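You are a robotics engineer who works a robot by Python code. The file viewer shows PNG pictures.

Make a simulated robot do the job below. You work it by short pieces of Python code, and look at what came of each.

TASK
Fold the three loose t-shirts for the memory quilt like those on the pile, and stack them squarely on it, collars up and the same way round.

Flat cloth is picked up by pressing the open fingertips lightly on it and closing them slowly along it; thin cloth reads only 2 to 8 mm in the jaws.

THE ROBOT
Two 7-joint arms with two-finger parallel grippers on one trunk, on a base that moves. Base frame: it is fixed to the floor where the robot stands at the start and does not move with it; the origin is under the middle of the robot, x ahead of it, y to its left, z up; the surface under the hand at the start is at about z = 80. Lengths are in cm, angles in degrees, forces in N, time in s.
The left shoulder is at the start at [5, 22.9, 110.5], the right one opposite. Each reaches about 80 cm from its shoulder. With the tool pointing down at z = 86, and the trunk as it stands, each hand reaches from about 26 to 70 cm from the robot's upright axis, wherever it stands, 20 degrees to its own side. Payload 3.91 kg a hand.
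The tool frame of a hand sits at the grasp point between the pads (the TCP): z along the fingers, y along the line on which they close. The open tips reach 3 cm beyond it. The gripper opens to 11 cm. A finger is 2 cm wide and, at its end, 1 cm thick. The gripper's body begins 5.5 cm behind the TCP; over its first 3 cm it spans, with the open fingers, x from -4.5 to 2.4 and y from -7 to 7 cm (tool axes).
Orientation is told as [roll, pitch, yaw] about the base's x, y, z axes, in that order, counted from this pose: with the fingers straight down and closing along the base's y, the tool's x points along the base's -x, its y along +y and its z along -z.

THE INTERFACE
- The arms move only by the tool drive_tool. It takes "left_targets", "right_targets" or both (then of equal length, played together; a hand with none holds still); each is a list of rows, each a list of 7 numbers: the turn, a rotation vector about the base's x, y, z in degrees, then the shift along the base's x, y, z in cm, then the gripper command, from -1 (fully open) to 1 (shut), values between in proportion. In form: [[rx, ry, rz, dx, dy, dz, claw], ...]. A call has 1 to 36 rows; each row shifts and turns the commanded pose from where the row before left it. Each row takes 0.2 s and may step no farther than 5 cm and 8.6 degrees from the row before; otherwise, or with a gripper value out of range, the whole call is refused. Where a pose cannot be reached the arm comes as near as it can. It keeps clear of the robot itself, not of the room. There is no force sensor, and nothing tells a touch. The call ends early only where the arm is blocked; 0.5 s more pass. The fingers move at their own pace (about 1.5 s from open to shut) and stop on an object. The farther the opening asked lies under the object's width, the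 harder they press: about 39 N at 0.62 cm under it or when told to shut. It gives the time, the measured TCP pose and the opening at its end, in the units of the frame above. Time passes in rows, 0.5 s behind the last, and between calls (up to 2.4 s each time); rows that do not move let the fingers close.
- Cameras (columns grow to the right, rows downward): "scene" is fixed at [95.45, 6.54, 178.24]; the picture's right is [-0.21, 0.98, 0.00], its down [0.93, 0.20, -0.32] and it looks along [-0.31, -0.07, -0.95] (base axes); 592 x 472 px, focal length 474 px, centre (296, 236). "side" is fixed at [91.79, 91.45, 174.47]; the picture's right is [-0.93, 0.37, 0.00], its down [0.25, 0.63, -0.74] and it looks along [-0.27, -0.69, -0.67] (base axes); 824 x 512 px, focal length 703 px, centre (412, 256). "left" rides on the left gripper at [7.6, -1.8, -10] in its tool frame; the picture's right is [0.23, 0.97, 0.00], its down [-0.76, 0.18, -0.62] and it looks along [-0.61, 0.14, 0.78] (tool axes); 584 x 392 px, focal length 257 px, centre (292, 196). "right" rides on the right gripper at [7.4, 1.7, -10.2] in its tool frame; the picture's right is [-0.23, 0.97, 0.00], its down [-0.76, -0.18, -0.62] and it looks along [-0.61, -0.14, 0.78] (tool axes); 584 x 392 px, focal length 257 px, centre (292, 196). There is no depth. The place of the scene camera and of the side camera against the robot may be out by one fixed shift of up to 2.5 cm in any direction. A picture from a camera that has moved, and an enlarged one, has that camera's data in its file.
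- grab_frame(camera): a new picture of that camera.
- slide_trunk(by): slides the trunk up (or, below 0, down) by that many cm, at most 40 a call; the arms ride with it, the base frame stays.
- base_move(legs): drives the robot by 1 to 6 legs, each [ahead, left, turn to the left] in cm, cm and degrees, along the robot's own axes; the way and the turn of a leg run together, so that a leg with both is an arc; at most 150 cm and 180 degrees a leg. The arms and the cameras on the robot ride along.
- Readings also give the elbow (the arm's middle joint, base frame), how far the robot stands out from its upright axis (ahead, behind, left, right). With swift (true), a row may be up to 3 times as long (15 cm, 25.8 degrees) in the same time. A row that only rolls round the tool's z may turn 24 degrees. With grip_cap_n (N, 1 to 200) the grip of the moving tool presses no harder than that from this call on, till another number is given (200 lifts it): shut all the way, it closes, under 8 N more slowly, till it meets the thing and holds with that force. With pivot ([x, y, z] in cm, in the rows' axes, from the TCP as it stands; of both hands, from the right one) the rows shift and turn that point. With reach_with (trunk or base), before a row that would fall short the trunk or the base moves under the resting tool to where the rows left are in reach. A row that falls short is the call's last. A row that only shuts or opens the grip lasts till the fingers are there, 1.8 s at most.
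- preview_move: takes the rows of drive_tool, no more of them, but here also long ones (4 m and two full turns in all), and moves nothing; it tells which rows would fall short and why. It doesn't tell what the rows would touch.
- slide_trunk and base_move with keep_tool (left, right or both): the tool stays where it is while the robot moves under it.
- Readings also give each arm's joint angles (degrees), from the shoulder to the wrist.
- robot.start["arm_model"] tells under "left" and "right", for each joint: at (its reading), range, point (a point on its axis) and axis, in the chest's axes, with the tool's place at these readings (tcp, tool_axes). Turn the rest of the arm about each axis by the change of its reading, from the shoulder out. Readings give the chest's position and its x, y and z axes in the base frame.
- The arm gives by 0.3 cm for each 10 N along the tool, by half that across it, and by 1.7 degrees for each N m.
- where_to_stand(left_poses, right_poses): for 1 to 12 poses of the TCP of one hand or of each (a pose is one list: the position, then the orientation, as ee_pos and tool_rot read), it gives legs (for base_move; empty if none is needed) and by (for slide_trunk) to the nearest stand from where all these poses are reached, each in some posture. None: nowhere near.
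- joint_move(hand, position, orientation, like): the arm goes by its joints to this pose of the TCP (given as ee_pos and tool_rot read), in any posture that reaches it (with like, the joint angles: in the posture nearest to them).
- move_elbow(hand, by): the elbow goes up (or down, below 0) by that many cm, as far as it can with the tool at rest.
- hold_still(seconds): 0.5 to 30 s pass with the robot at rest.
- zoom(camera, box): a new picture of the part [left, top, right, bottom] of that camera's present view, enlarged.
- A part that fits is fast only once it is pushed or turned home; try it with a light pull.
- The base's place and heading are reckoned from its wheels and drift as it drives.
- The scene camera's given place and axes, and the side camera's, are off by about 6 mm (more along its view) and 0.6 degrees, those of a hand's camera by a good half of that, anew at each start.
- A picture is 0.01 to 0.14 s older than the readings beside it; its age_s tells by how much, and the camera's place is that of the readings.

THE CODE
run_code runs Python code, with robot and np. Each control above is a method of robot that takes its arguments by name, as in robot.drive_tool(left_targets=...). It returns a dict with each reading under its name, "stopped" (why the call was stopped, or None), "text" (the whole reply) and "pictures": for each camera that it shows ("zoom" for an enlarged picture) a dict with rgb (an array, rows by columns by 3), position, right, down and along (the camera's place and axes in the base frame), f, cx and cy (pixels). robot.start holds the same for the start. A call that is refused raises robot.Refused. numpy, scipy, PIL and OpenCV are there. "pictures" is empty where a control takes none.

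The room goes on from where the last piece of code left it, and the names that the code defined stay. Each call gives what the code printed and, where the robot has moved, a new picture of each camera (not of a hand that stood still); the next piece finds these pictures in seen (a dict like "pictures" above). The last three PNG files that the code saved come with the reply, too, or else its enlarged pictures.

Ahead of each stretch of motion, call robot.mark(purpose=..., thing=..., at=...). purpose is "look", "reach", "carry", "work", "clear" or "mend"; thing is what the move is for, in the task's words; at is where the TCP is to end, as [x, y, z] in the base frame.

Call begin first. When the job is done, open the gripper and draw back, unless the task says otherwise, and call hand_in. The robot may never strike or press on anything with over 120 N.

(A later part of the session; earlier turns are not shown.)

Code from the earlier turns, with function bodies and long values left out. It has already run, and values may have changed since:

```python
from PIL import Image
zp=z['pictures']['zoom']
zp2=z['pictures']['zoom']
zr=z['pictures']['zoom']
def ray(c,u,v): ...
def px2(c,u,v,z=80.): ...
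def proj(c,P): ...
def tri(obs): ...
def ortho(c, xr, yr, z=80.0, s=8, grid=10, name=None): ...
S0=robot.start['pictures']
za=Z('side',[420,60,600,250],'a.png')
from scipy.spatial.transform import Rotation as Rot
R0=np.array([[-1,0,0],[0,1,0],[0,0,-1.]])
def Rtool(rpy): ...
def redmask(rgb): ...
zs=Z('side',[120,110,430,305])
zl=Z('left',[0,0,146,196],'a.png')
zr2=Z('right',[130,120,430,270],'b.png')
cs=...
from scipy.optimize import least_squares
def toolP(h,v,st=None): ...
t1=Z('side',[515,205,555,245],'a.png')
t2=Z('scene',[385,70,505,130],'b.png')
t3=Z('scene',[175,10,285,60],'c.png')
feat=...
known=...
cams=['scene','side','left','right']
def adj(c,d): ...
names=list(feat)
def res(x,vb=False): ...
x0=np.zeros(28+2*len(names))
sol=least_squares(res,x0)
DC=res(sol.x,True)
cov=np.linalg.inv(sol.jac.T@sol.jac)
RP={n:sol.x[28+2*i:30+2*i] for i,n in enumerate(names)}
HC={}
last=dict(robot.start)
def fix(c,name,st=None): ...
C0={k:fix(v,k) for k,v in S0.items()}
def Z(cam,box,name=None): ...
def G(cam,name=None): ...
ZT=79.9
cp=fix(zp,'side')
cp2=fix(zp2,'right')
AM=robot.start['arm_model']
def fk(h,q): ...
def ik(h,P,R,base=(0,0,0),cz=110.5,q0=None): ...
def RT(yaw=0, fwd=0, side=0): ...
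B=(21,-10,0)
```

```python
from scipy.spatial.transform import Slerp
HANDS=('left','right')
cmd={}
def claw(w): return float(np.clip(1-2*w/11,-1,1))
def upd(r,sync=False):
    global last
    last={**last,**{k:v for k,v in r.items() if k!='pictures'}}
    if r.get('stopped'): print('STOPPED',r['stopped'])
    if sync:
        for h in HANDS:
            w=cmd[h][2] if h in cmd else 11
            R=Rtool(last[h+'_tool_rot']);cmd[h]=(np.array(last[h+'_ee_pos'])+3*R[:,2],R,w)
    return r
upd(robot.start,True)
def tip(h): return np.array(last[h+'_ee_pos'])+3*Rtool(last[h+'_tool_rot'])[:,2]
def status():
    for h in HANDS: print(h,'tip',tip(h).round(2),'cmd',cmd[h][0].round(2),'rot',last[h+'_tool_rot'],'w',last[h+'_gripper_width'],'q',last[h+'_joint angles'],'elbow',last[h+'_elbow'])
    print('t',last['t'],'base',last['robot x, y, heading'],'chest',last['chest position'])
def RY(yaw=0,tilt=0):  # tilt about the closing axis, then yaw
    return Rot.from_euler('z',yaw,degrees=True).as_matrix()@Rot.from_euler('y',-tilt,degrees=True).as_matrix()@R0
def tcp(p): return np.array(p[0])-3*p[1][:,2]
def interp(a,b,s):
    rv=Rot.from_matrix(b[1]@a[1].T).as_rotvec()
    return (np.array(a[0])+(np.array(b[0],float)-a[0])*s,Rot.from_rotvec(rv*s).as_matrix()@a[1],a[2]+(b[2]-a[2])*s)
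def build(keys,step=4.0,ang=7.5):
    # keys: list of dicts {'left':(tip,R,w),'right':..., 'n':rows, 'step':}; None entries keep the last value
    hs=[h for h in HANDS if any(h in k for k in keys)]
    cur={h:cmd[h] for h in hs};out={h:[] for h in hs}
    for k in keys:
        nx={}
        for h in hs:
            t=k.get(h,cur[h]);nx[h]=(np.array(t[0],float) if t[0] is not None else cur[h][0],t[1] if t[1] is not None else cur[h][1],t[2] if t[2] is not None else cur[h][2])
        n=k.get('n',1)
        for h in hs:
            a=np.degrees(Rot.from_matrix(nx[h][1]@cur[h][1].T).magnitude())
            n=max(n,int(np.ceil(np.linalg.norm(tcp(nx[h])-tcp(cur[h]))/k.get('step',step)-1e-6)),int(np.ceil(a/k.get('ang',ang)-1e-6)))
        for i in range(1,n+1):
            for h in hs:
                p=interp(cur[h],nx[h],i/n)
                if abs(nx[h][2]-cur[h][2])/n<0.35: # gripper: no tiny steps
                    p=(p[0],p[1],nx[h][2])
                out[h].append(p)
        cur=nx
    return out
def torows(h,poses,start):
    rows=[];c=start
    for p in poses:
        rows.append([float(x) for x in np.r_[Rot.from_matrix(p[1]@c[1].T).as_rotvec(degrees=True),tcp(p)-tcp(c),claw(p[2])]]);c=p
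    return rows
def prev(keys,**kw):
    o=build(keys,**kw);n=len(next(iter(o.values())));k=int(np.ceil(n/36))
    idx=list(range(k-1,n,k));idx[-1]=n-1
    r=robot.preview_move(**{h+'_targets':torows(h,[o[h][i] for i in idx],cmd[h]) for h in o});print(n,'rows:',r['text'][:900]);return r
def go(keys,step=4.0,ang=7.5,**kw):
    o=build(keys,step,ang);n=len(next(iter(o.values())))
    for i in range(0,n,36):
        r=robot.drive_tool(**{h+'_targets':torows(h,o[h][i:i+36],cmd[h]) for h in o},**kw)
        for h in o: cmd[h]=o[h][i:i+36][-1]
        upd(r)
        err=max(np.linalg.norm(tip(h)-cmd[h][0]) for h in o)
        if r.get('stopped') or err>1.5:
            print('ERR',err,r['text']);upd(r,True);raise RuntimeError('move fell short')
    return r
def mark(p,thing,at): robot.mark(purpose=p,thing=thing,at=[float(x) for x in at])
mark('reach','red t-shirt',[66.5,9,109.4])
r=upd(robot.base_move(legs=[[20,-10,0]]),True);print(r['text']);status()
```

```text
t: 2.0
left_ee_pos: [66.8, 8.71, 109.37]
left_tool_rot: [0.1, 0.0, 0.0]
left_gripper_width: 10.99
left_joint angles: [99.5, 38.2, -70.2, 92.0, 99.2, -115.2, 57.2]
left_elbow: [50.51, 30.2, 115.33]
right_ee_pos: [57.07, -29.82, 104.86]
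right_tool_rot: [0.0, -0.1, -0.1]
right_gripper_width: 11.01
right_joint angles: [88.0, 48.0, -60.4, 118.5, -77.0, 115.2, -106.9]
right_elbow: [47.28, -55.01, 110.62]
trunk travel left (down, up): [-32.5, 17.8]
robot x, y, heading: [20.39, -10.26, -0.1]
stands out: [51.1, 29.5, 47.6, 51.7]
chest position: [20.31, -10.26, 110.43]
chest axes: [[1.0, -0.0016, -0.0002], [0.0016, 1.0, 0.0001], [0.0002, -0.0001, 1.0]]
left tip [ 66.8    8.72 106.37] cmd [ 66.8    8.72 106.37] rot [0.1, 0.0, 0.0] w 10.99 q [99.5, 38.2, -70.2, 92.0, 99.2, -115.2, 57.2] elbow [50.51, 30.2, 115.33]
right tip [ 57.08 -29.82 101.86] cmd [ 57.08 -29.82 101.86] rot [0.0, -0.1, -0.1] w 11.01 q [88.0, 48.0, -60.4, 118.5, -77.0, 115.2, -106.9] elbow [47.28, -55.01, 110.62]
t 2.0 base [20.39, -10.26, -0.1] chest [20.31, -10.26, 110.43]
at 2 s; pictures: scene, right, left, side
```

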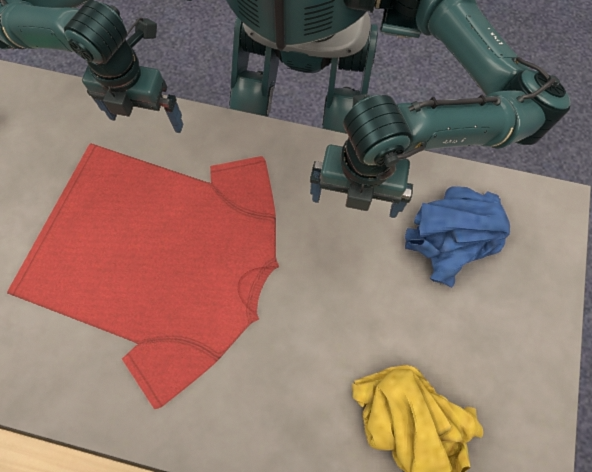

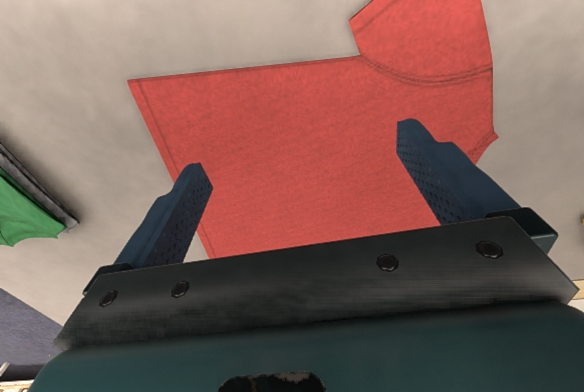

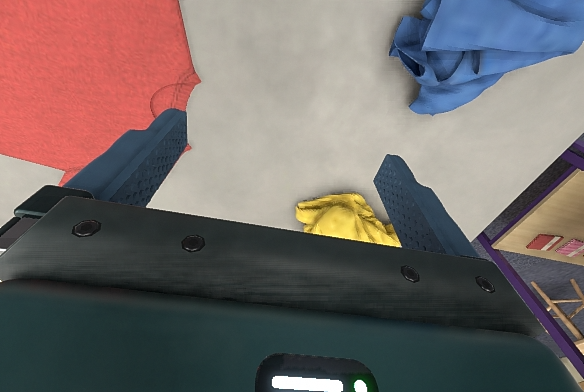

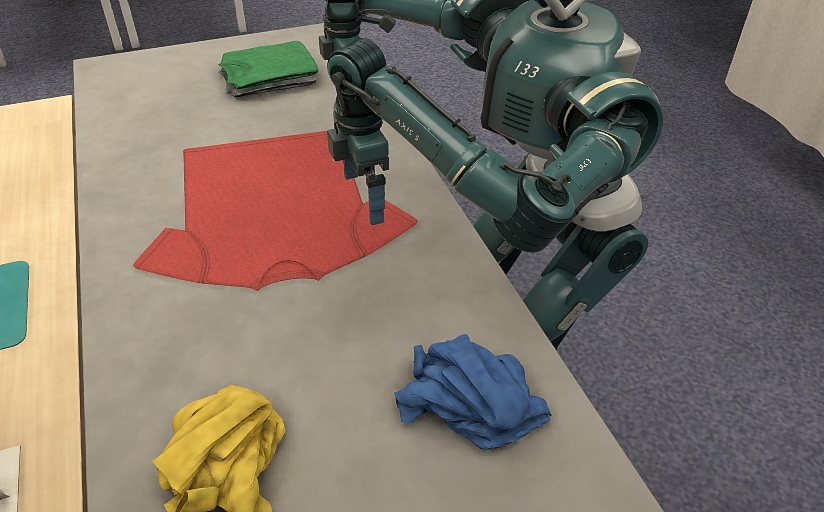

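```python
def SC(): return {k:fix(v,k) for k,v in seen.items() if k in cams}
C=SC()
print('nh',px2(C['right'],127,79,80.2),RP['nh'],'nap',px2(C['right'],360,55,80.2),RP['nap'],'nn',px2(C['right'],498,136,80.2),px2(C['left'],201,83,80.2),RP['nn'],'fn',px2(C['left'],191,150,80.2),RP['fn'])
czr=fix(zr,'scene')
print('far seam',px2(czr,346,376,80.2),px2(czr,386,328,80.2),'near',px2(czr,434,154,80.2),px2(czr,433,216,80.2))
cp3=Z('right',[0,130,110,260],'a.png')
gl=np.array([64.0,-7.8,0]);gr=np.array([91.0,-11.7,0])
keys=[{'left':(gl+[0,0,86],RY(-8,0),4.5),'right':(gr+[-1,0,86],RY(-8,32),4.5)},
      {'left':(gl+[0,0,80],None,None),'right':(gr+[0,0,80.4],None,None)}]
prev(keys)
for h,k in keys[0].items(): print(ik(h,tcp((k[0]-[0,0,6],k[1])),k[1],last['robot x, y, heading']))
```

```text
nh [ 53.54408053 -50.93639117  80.2       ] [ 53.25032541 -50.45538438] nap [ 57.38879543 -22.18963097  80.2       ] [ 56.952327   -21.62539132] nn [72.25287812 -3.61220782 80.2       ] [72.75718971 -2.99220762 80.2       ] [72.18292431 -2.66669264] fn [84.19434406 -4.55405691 80.2       ] [83.74746726 -4.18463963]
far seam [92.67755547 -9.87040954 80.2       ] [85.94766037 -6.46944306 80.2       ] near [61.97393815 -5.79647949 80.2       ] [70.47522124 -3.971477   80.2       ]
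12 rows: every row is in reach
(array([ 74.84952679,  18.82455765, -86.62473764,  94.17785288,
        75.59121535, -89.47287791,  67.10549212]), np.float64(0.0005539116841887346), array([ 54.41639098,  20.69028803, 102.77699812]))
(array([  78.37793631,   -4.86296812,  -92.78883959,   37.12607066,
       -123.53144162,   61.19267978, -119.69603075]), np.float64(0.0039072891513928275), array([ 55.42780288, -28.60771942, 104.21480486]))
at 2 s; pictures: scene, side, a.png
```

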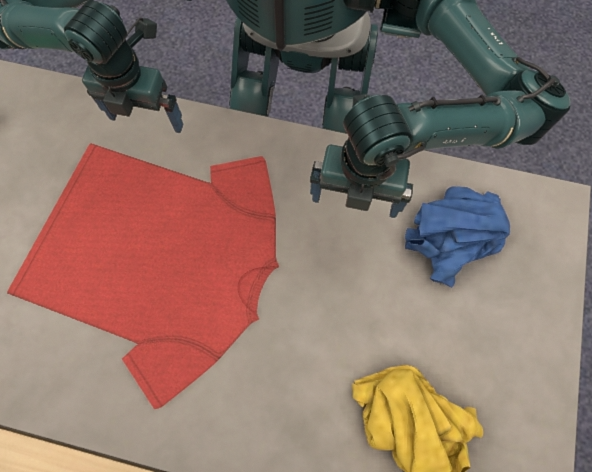

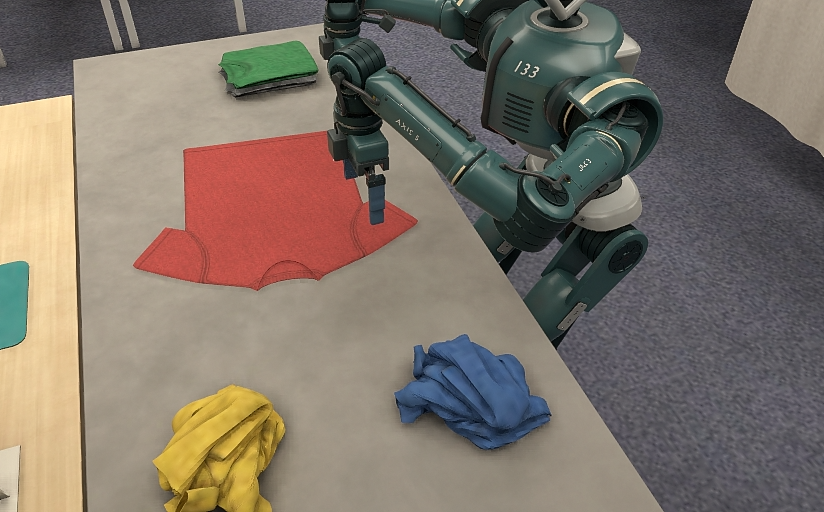

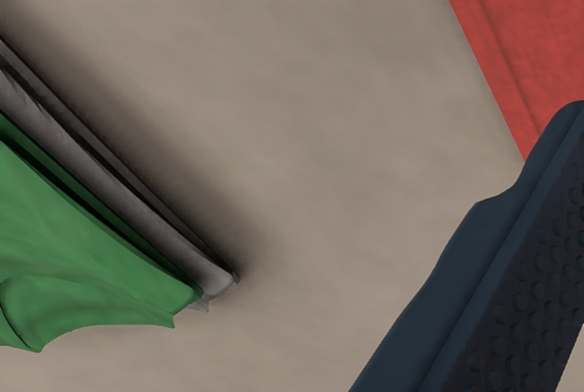

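```python
OFF=np.array([0.4,-0.45,0])
print('pile neck',tri([(cp,165,356),(cp3,174-0,327)]),tri([(cp,117,254),(cp3,40,351)]))
gl=np.array([63.7,-7.9,0])+OFF;gr=np.array([90.6,-11.6,0])+OFF
mark('reach','red t-shirt shoulders',gl+[0,0,83])
go([{'left':(gl+[0,2,90],RY(-8,0),4.5),'right':(gr+[-5,-4,89],RY(-8,32),4.5)},
    {'left':(gl+[0,0,82.5],None,None),'right':(gr+[0,0,83],None,None),'step':3}])
status()
```

```text
pile neck (array([ 74.49547425, -78.20793041,  83.01386008]), [[-0.7, -2.5], [1.8, -1.4]]) (array([ 74.7194712 , -88.64207001,  82.89059492]), [[0.2, -0.2], [0.2, 0.0]])
left tip [64.14 -8.47 82.53] cmd [64.1  -8.35 82.5 ] rot [-0.2, 0.0, -7.8] w 4.46 q [86.3, 17.9, -95.4, 94.6, 85.9, -83.6, 69.3] elbow [55.49, 20.09, 107.84]
right tip [ 90.99 -12.15  83.08] cmd [ 91.   -12.05  83.  ] rot [-0.1, -32.0, -7.8] w 4.44 q [81.2, -4.9, -89.9, 35.9, -122.3, 63.7, -123.4] elbow [56.02, -28.33, 105.52]
t 5.0 base [20.44, -10.29, -0.1] chest [20.29, -10.23, 110.12]
at 5 s; pictures: scene, right, left, side
```

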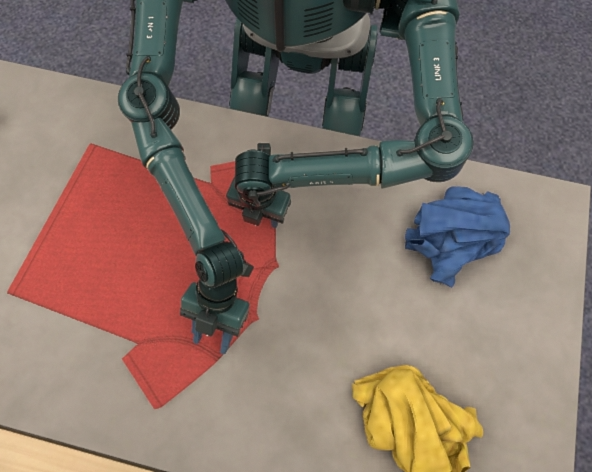

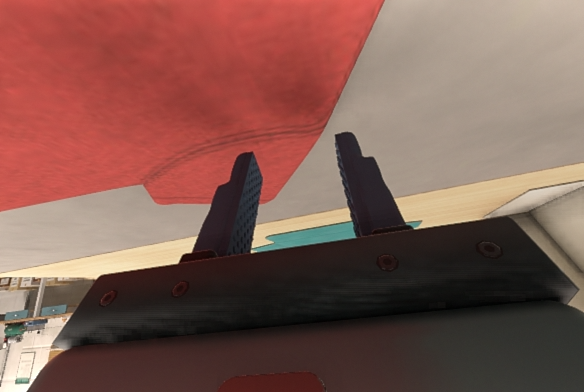

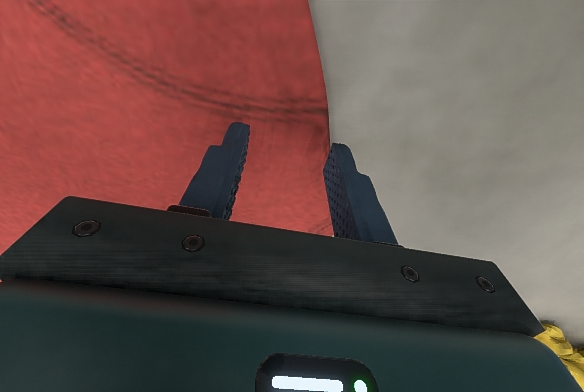

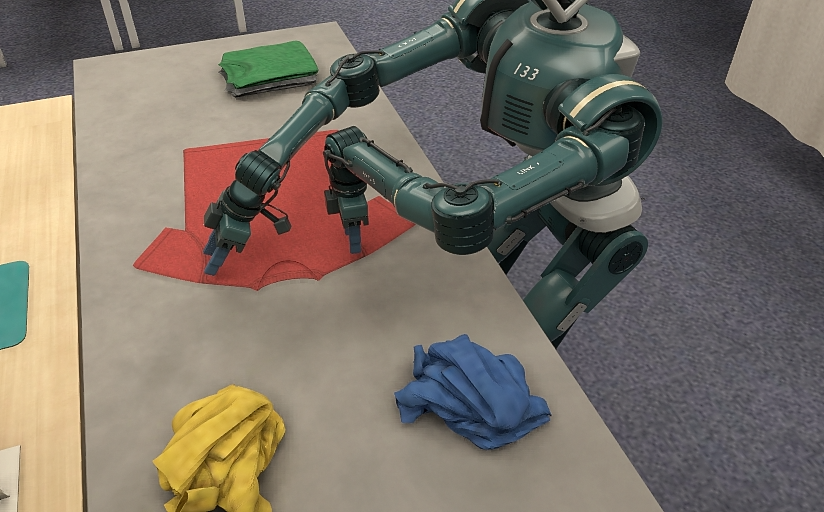

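```python
go([{'left':(gl+[0,-0.1,79.8],None,None),'right':(gr+[0,0,80.3],None,None),'n':3}])
status()
a=Z('left',[180,60,420,220],'a.png');b=Z('right',[180,60,420,220],'b.png')
```

```text
left tip [64.02 -8.57 80.27] cmd [64.1  -8.45 79.8 ] rot [-0.5, -0.3, -7.8] w 4.47 q [83.8, 17.6, -96.7, 93.5, 83.4, -81.4, 69.0] elbow [55.29, 20.1, 106.59]
right tip [ 91.06 -12.06  80.7 ] cmd [ 91.   -12.05  80.3 ] rot [-0.2, -32.3, -7.7] w 4.48 q [78.9, -6.6, -90.9, 32.2, -123.1, 60.6, -123.8] elbow [55.64, -27.6, 104.13]
t 6.1 base [20.44, -10.28, -0.1] chest [20.22, -10.17, 109.97]
at 6 s; pictures: scene, right, left, side, a.png, b.png
```

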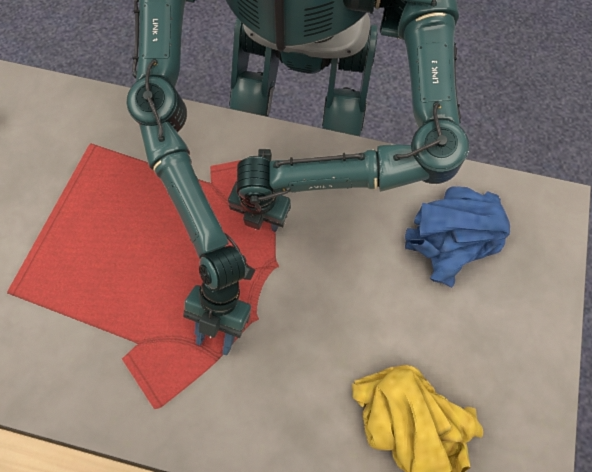

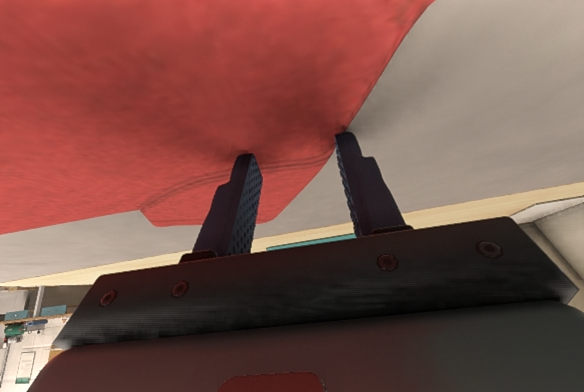

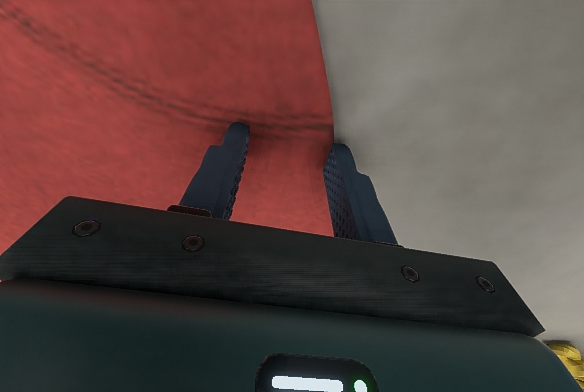

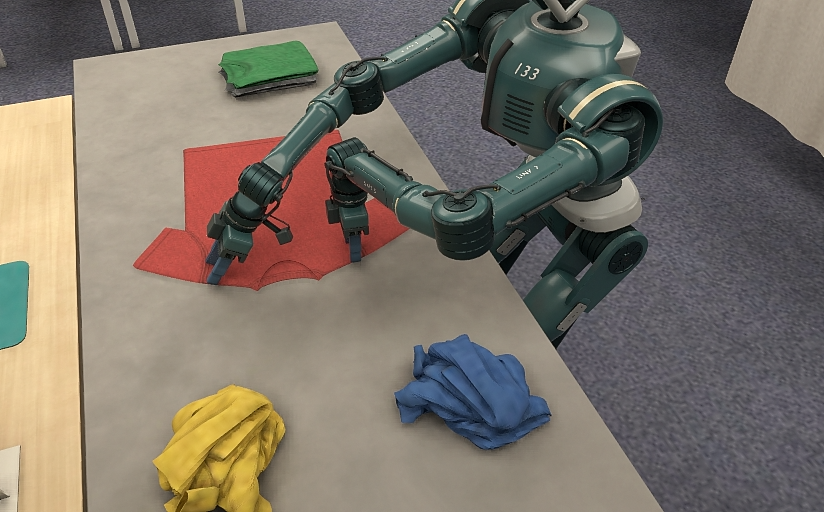

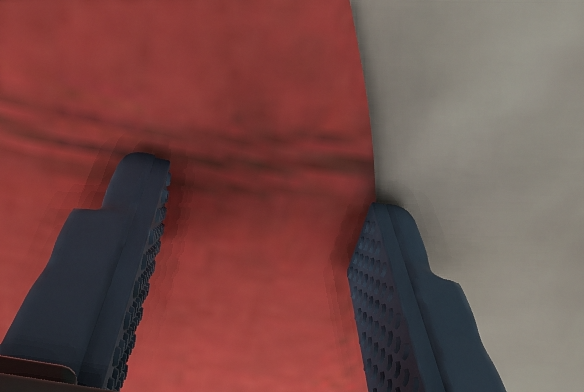

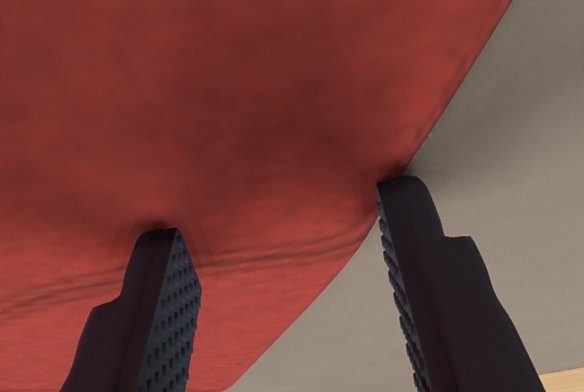

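```python
go([{'left':(gl+[0,-0.1,80.0],None,3.9),'right':(gr+[0,0,80.45],None,3.9)},
    {'left':(None,None,0),'right':(None,None,0),'n':7},{'left':(None,None,0),'n':1}])
status()
a=Z('left',[180,60,420,220],'a.png');b=Z('right',[180,60,420,220],'b.png')
```

```text
left tip [64.04 -8.62 80.31] cmd [64.1  -8.45 80.  ] rot [-0.5, -0.3, -7.8] w 0.38 q [83.8, 17.5, -96.5, 93.6, 83.4, -81.6, 69.1] elbow [55.29, 20.1, 106.59]
right tip [ 91.09 -12.07  80.71] cmd [ 91.   -12.05  80.45] rot [0.1, -32.3, -7.7] w 0.51 q [78.9, -6.4, -90.9, 32.6, -123.0, 60.6, -123.7] elbow [55.49, -27.88, 104.12]
t 14.3 base [20.44, -10.28, -0.1] chest [20.26, -10.18, 109.94]
at 14 s; pictures: scene, right, left, side, a.png, b.png
```

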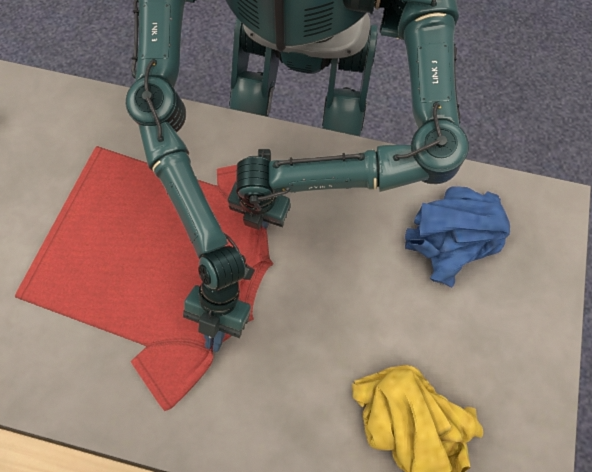

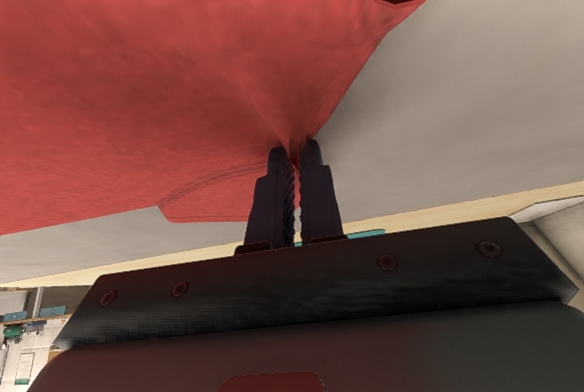

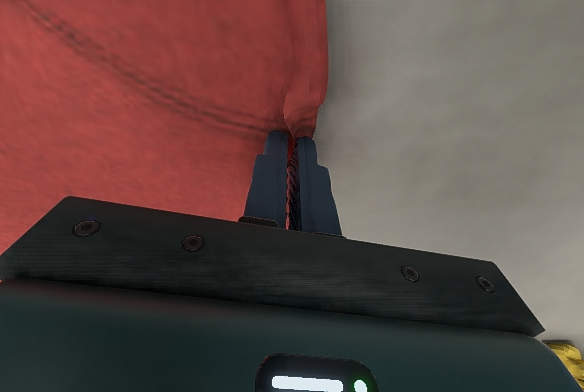

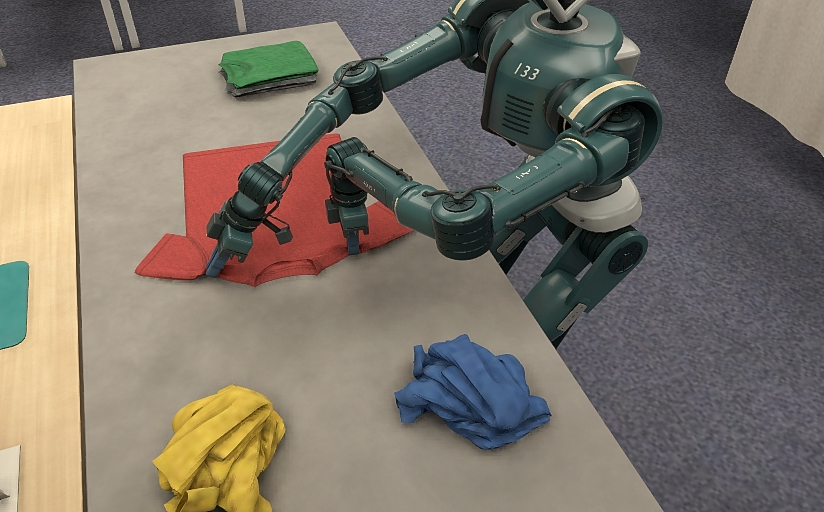

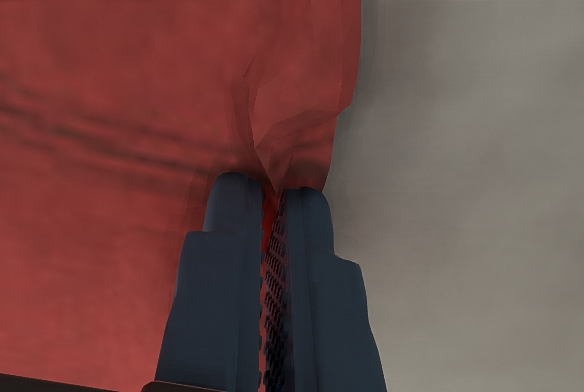

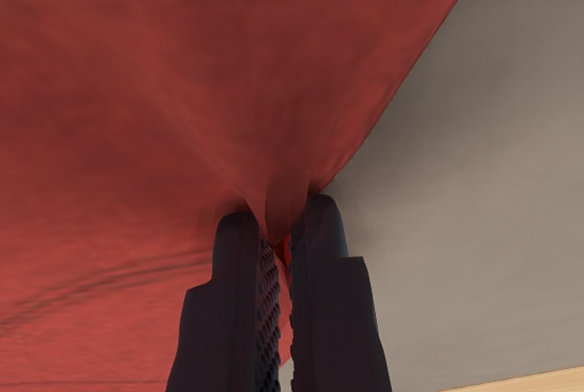

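```python
mark('carry','red t-shirt (turn it face down)',[80,-15,130])
r=upd(robot.slide_trunk(by=15),True);status()
def pair(M,ang,sep,RL,RR,w=0,**kw):
    d=np.array([np.cos(np.radians(ang)),np.sin(np.radians(ang)),0])*sep/2
    return {'left':(np.array(M)-d,RL,w),'right':(np.array(M)+d,RR,w),**kw}
sep=np.linalg.norm(cmd['left'][0]-cmd['right'][0]);print(sep)
keys=[pair((77,-17,112),-15,27,RT(-15,25),RT(-15,45)),
      pair((77,-19,127),-35,27,RT(-35,50),RT(-35,60)),
      pair((82,-18,131),-65,27,RT(-65,60),RT(-65,60)),
      pair((92,-15,131),-90,27,RT(-90,60),RT(-90,60))]
prev(keys)
```

```text
left tip [64.11 -8.47 95.01] cmd [64.11 -8.47 95.01] rot [-0.3, -0.1, -7.8] w 0.38 q [83.8, 17.5, -97.0, 93.4, 83.5, -81.3, 69.0] elbow [55.43, 20.12, 121.33]
right tip [ 90.98 -12.08  95.2 ] cmd [ 90.98 -12.08  95.2 ] rot [-0.1, -32.0, -7.8] w 0.35 q [78.6, -6.5, -90.5, 32.2, -123.2, 60.6, -124.0] elbow [55.34, -27.53, 118.98]
t 16.6 base [20.15, -10.17, -0.3] chest [20.41, -10.28, 124.95]
27.113946050924795
20 rows: every row is in reach
at 17 s; pictures: scene, right, left, side
```

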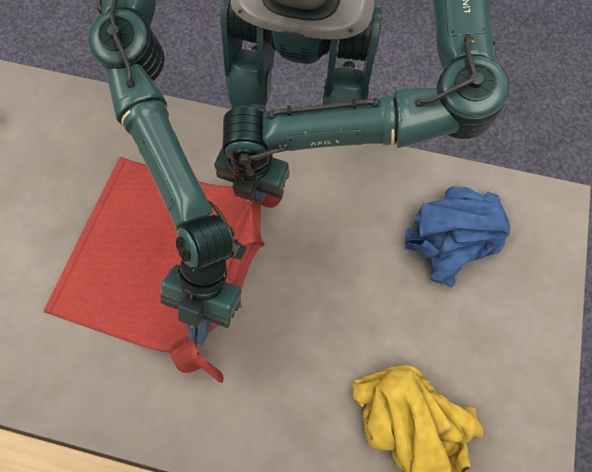

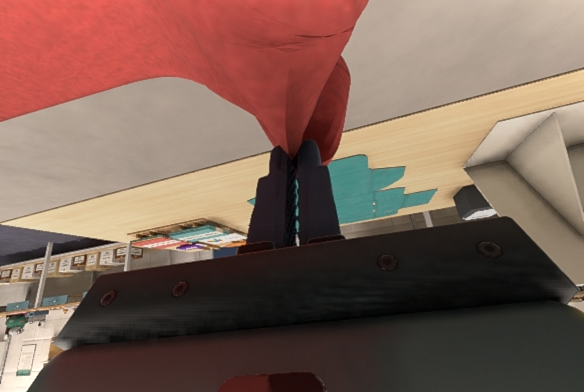

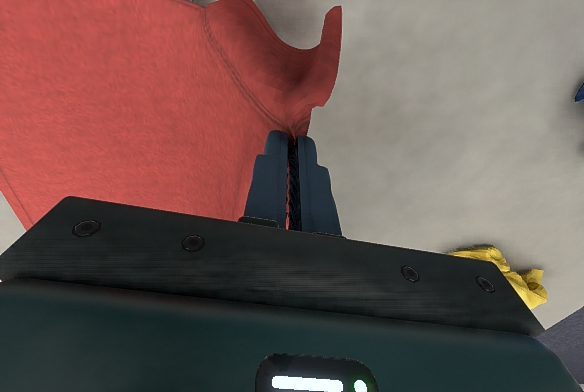

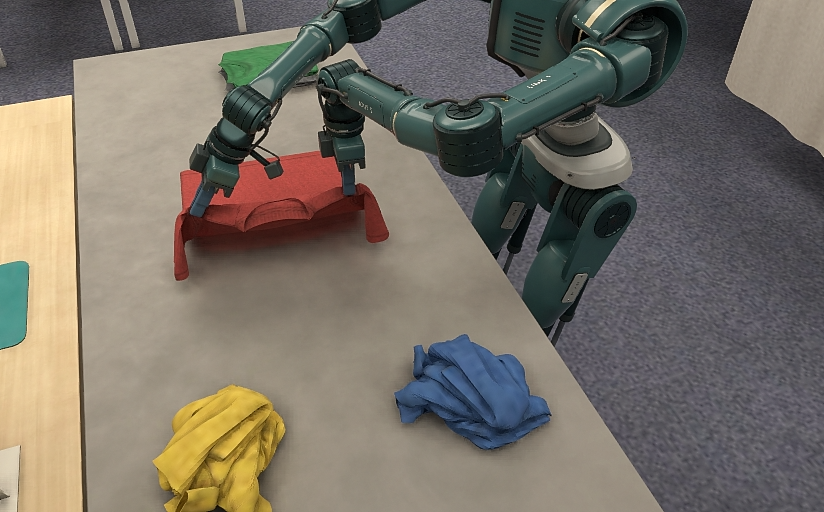

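```python
go(keys,step=3.5);status()
```

```text
left tip [ 92.21  -1.37 130.91] cmd [ 92.   -1.5 131. ] rot [60.5, 0.1, -89.9] w 0.34 q [115.2, 18.1, -99.8, 69.5, 62.4, -61.0, -28.3] elbow [53.15, 20.24, 137.73]
right tip [ 92.04 -28.34 131.19] cmd [ 92.  -28.5 131. ] rot [60.0, 0.1, -89.7] w 0.33 q [94.7, 28.7, -64.6, 75.1, -134.2, 72.6, -47.8] elbow [53.21, -46.24, 128.36]
t 22.8 base [20.14, -10.17, -0.3] chest [20.36, -10.28, 124.97]
at 23 s; pictures: scene, right, left, side
```

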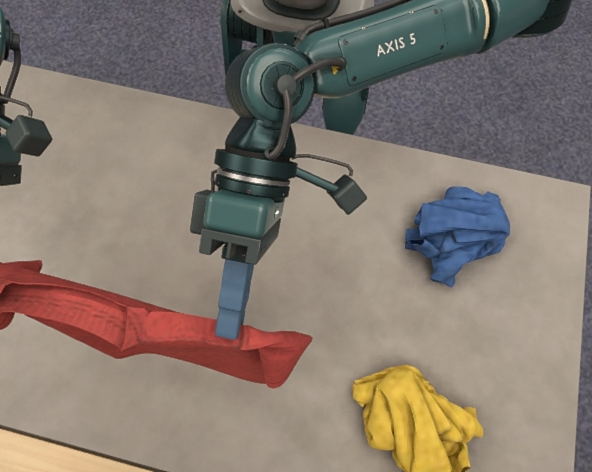

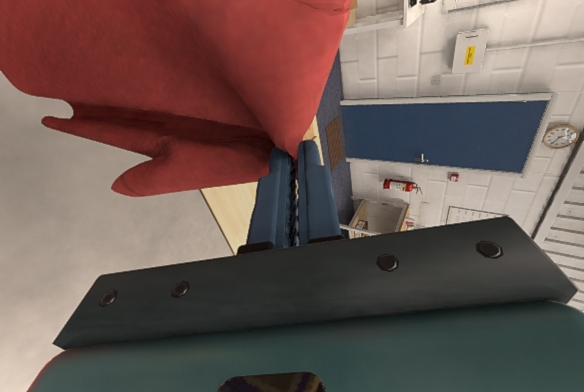

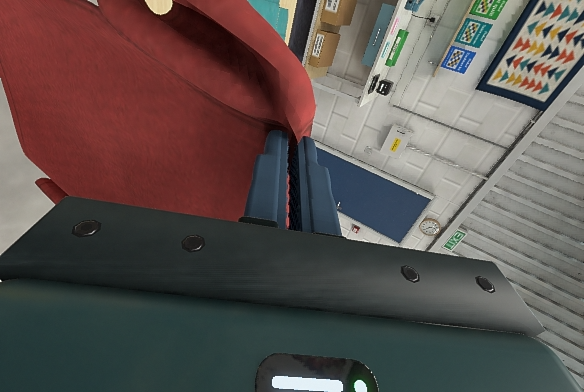

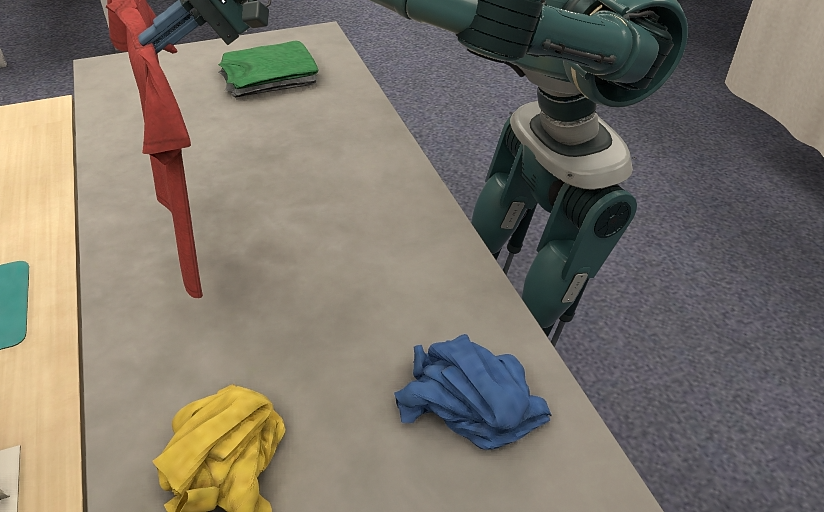

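```python
C=SC()
print(tri([(C['side'],195,297),(C['scene'],300,352)]))
def laykeys(yc,sep,xe=44.5,te=10,z0=127.5,x0=99,yawL=-90,yawR=-90):
    P=[(x0,z0,60),(x0-5,z0-5,60),(72,103,50),(56,89,30),(xe+4,83,te+5),(xe,81,te)]
    return [pair((x,yc,z),-90,sep,RT(yawL,t),RT(yawR,t)) for x,z,t in P]
for xe,te in[(44.5,10),(44.5,20),(44.5,0)]:
    prev(laykeys(-15,27,xe,te))
```

```text
(array([91.49582459,  5.47003695, 92.31421364]), [[15.6, -6.1], [-1.6, 15.5]])
23 rows: every row is in reach
23 rows: right hand would fall short: row 21 (row 21: joint 3, 5 at its end (1 is at the shoulder); short by 2.1 cm and 1.0 degrees; another posture of the arm reaches the last pose; with reach_with the robot looks for a place from which the rows are in reach)
24 rows: every row is in reach
at 25 s; pictures: scene, side
```

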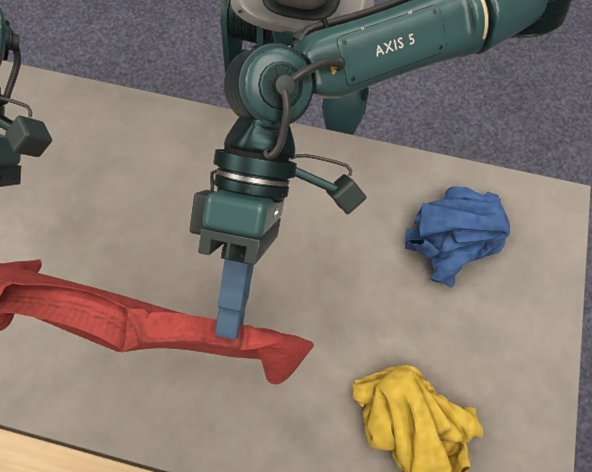

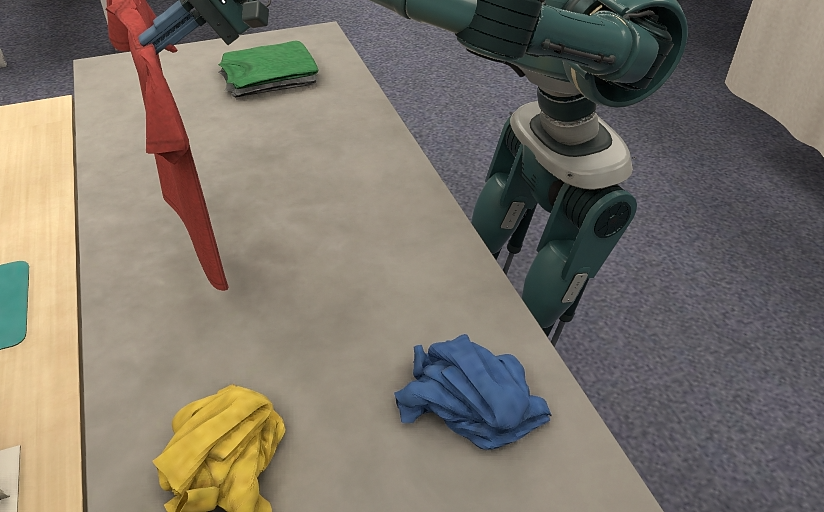

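```python
mark('carry','red t-shirt (lay it face down)',[44.5,-15,84])
go(laykeys(-15,27.2,44.5,10),step=4);status()
```

```text
left tip [44.54 -1.41 81.14] cmd [44.5 -1.4 81. ] rot [10.2, 0.3, -90.1] w 0.36 q [70.1, 23.9, -125.8, 127.9, 36.9, -75.9, 30.5] elbow [52.11, 23.54, 113.77]
right tip [ 44.55 -28.47  81.24] cmd [ 44.5 -28.6  81. ] rot [10.4, 0.1, -90.0] w 0.33 q [36.8, 55.7, -92.1, 134.7, -154.9, 79.4, -3.6] elbow [36.58, -57.48, 109.88]
t 30.4 base [20.15, -10.17, -0.3] chest [20.29, -10.23, 125.05]
at 30 s; pictures: scene, right, left, side
```

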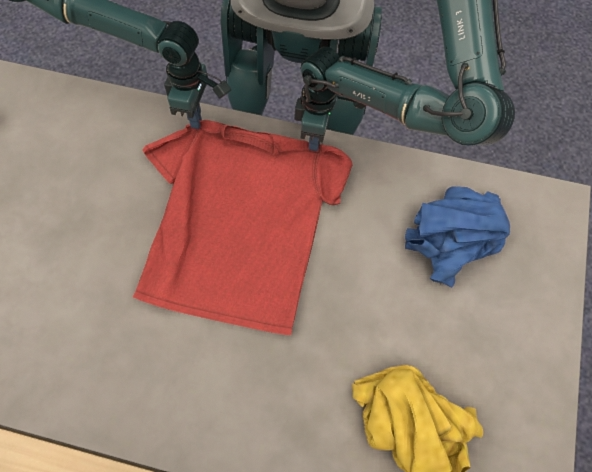

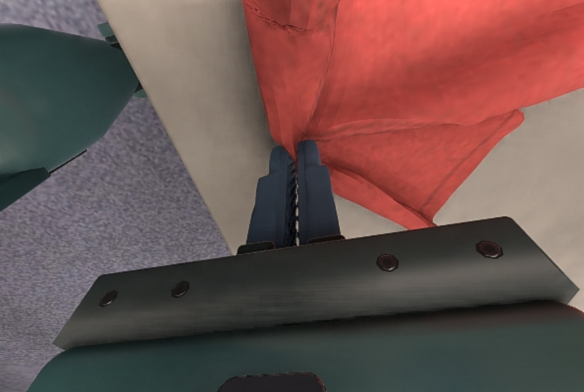

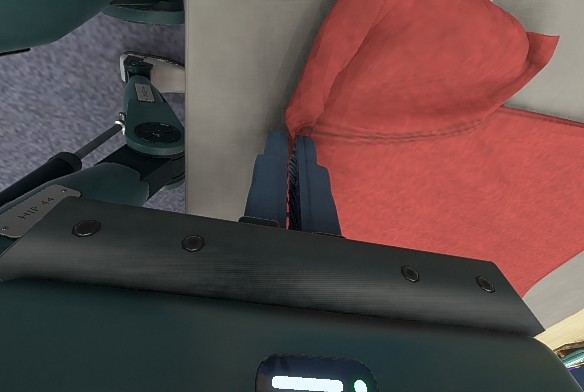

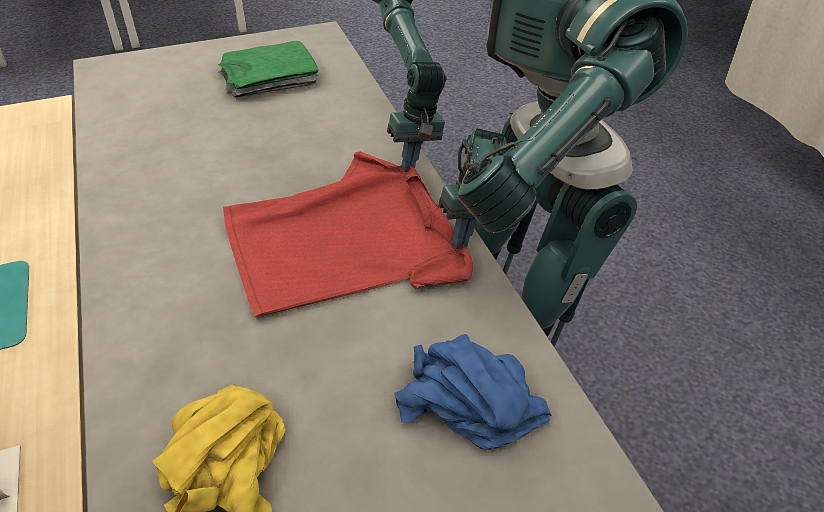

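```python
a=Z('scene',[125,100,375,260],'a.png');b=Z('side',[330,135,510,305],'b.png')
c=Z('scene',[100,90,400,350]);ortho(c,(33,100),(-52,22),z=80.3,s=11,name='c.png')
```

```text
at 31 s; pictures: a.png, b.png, c.png
```

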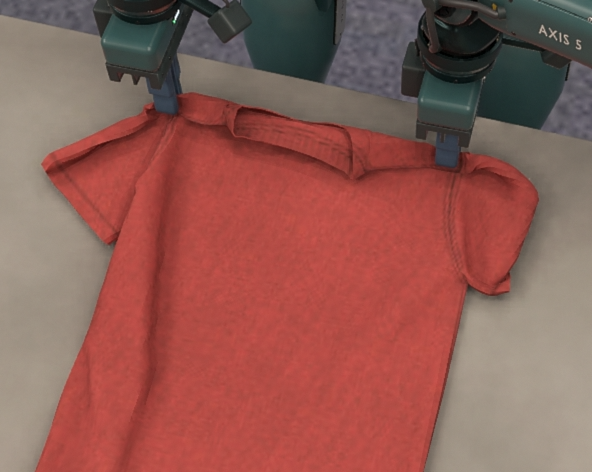

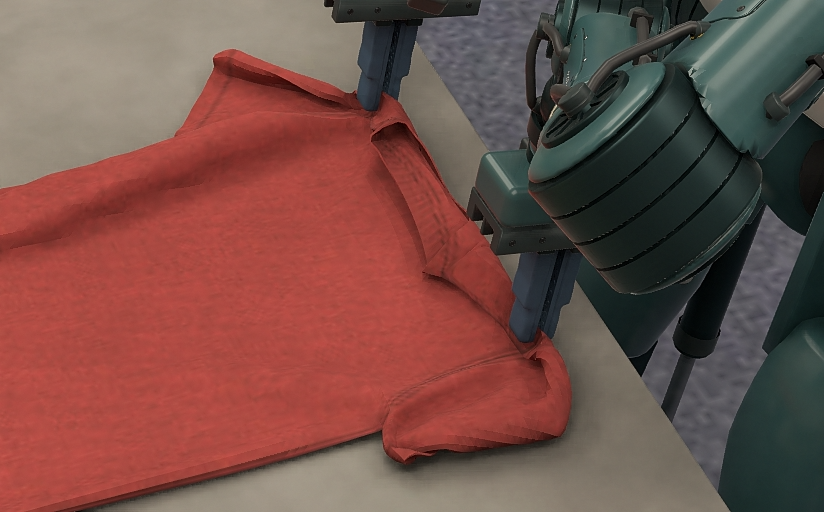

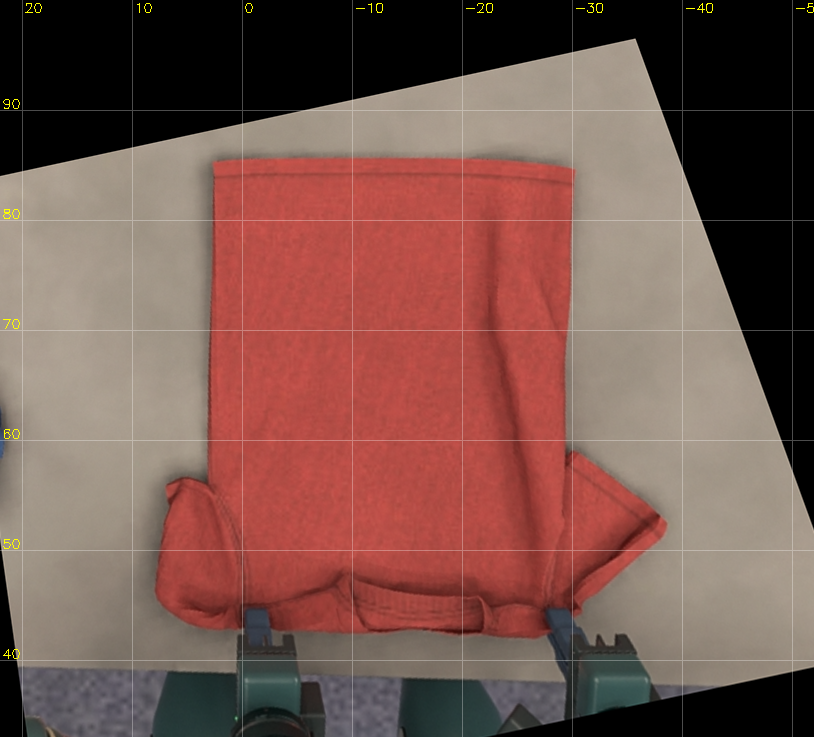

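```python
mark('clear','red t-shirt',[46,-15,92])
go([{'left':((44.2,-1.4,81.2),None,3.5),'right':((44.2,-28.6,81.2),None,3.5),'n':3},
    {'left':((44.0,-1.4,85),RT(-90,5),4.5),'right':((44.0,-28.6,85),RT(-90,5),4.5),'n':2},
    {'left':((46,2,90),RT(-75,0),4.5),'right':((46,-32,90),RT(-75,0),4.5)}])
def look(box=(100,90,400,350),xr=(33,100),yr=(-52,22),z=80.3,side=(200,130,510,330)):
    global cs,cd
    cs=Z('scene',list(box));ortho(cs,xr,yr,z=z,s=11,name='a.png');cd=Z('side',list(side),'b.png')
look()
```

```text
at 33 s; pictures: scene, right, left, side, a.png, b.png
```

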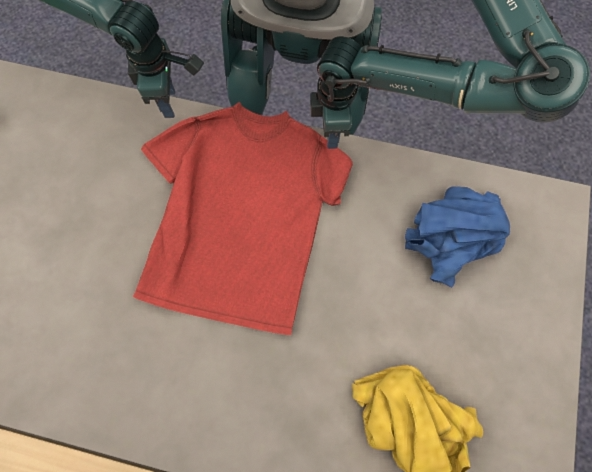

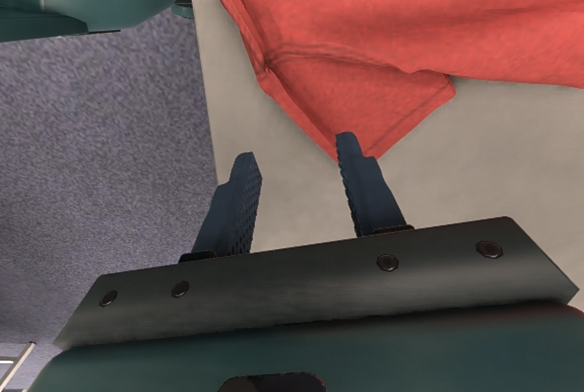

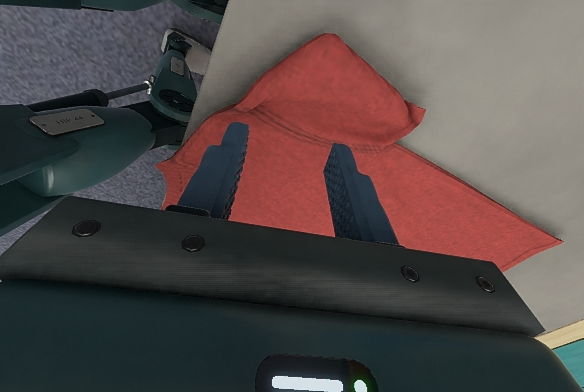

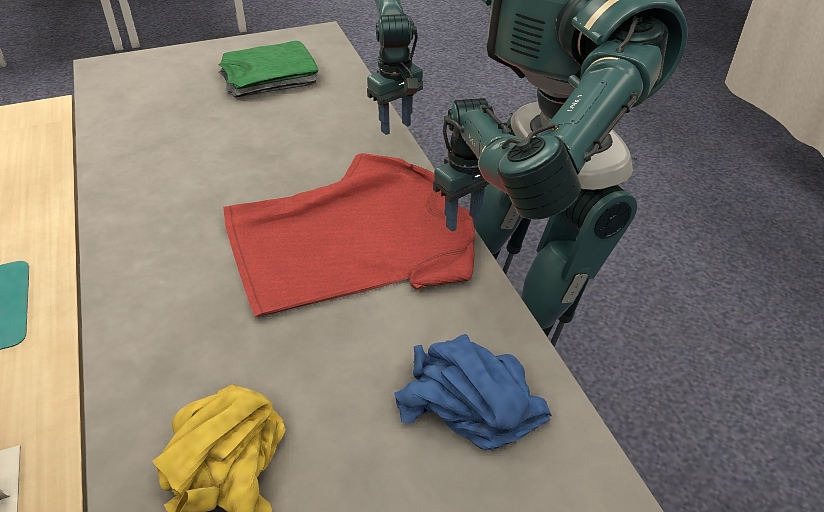

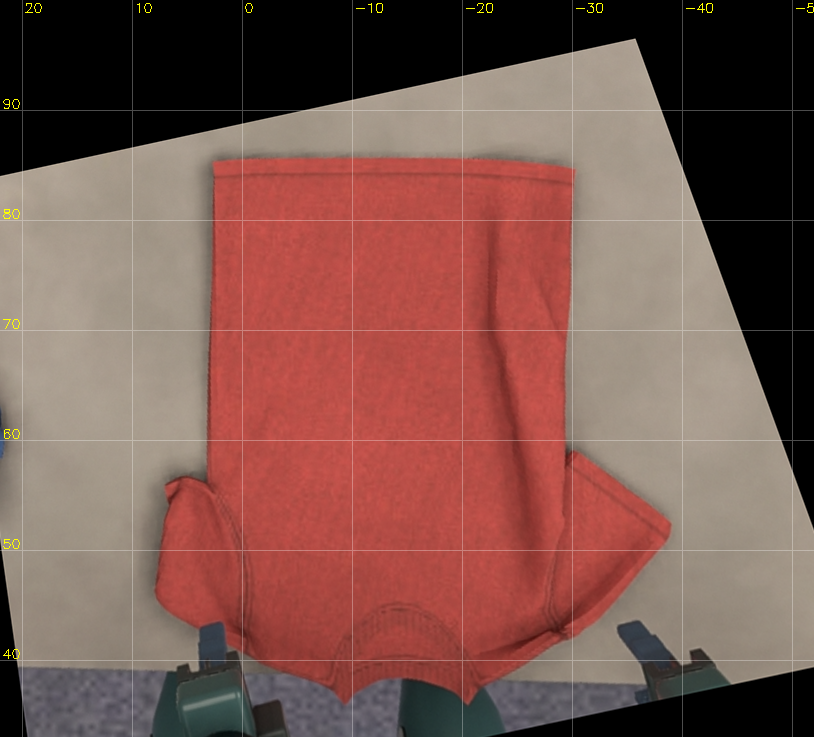

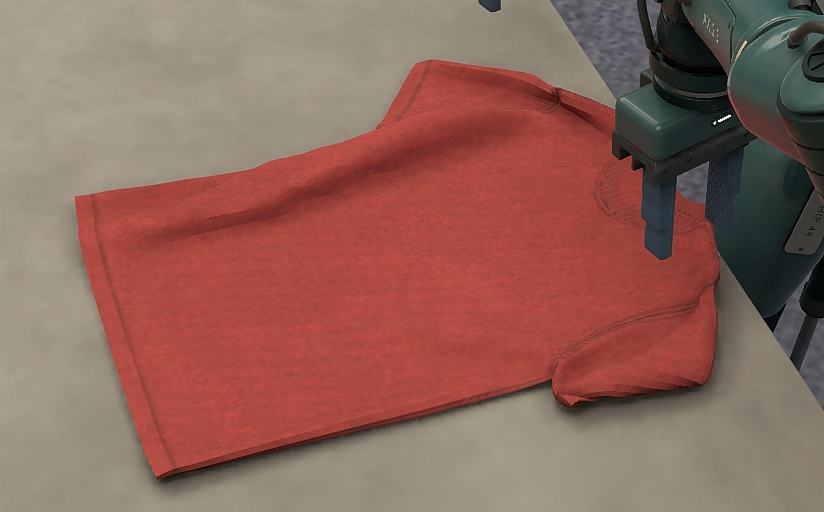

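```python
def arcpts(p0,p1,h,n=6):
    p0=np.array(p0,float);p1=np.array(p1,float);out=[]
    for i in range(1,n+1):
        a=np.pi*i/n;s=(1-np.cos(a))/2
        out.append(p0+(p1-p0)*s+[0,0,h*np.sin(a)])
    return out
def sidefold(far,near,pf,pn,ef,en,tf,sf,sn,hf,hn,yawf=0,yawn=0,tn=0,n=6):
    A=arcpts(pf,ef,hf,n);B=arcpts(pn,en,hn,n)
    return [{far:(A[i],RT(yawf,tf,sf*(i+1)/n),0),near:(B[i],RT(yawn,tn,sn*(i+1)/n),0)} for i in range(n)]
for far,near,tf,sf,sn in[('left','right',22,0,40),('left','right',30,20,40),('right','left',40,20,0),('right','left',40,20,20)]:
    pf=np.array([84,-0.2,80.3]);pn=np.array([50.5,2.9,80.1])
    k0=[{far:((66,pf[1]+(8 if far=='left' else -22),92),RT(-30,tf),3),near:((48,-15 if near=='right' else 3,90),RT(-30,0),3)},
        {far:(pf+[0,0,5],RT(0,tf),3),near:(pn+[0,0,5],RT(0,0),3)},{far:(pf,None,3),near:(pn,None,3)}]
    print(far,tf,sf,sn);prev(k0+sidefold(far,near,pf,pn,(84,-10.3,82),(50.5,-13.6,82),tf,sf,sn,4.5,7.5))
```

```text
left 22 0 40
27 rows: every row is in reach
left 30 20 40
28 rows: left hand would fall short: row 28 (row 28: joint 2 at its end (1 is at the shoulder); short by 0.5 cm and 1.0 degrees; the last pose is in reach with the trunk moved by -5.0 cm; with reach_with the robot looks for a place from which the rows are in reach)
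right 40 20 0
28 rows: right hand would fall short: row 18 (row 18: the arm would meet the robot's body; short by 2.5 cm and 0.0 degrees; another posture of the arm reaches the last pose; with reach_with the robot looks for a place from which the rows are in reach)
right 40 20 20
29 rows: right hand would fall short: row 18 (row 18: the arm would meet the robot's body; short by 2.5 cm and 0.0 degrees; another posture of the arm reaches the last pose; with reach_with the robot looks for a place from which the rows are in reach)
at 33 s; pictures: scene, side
```

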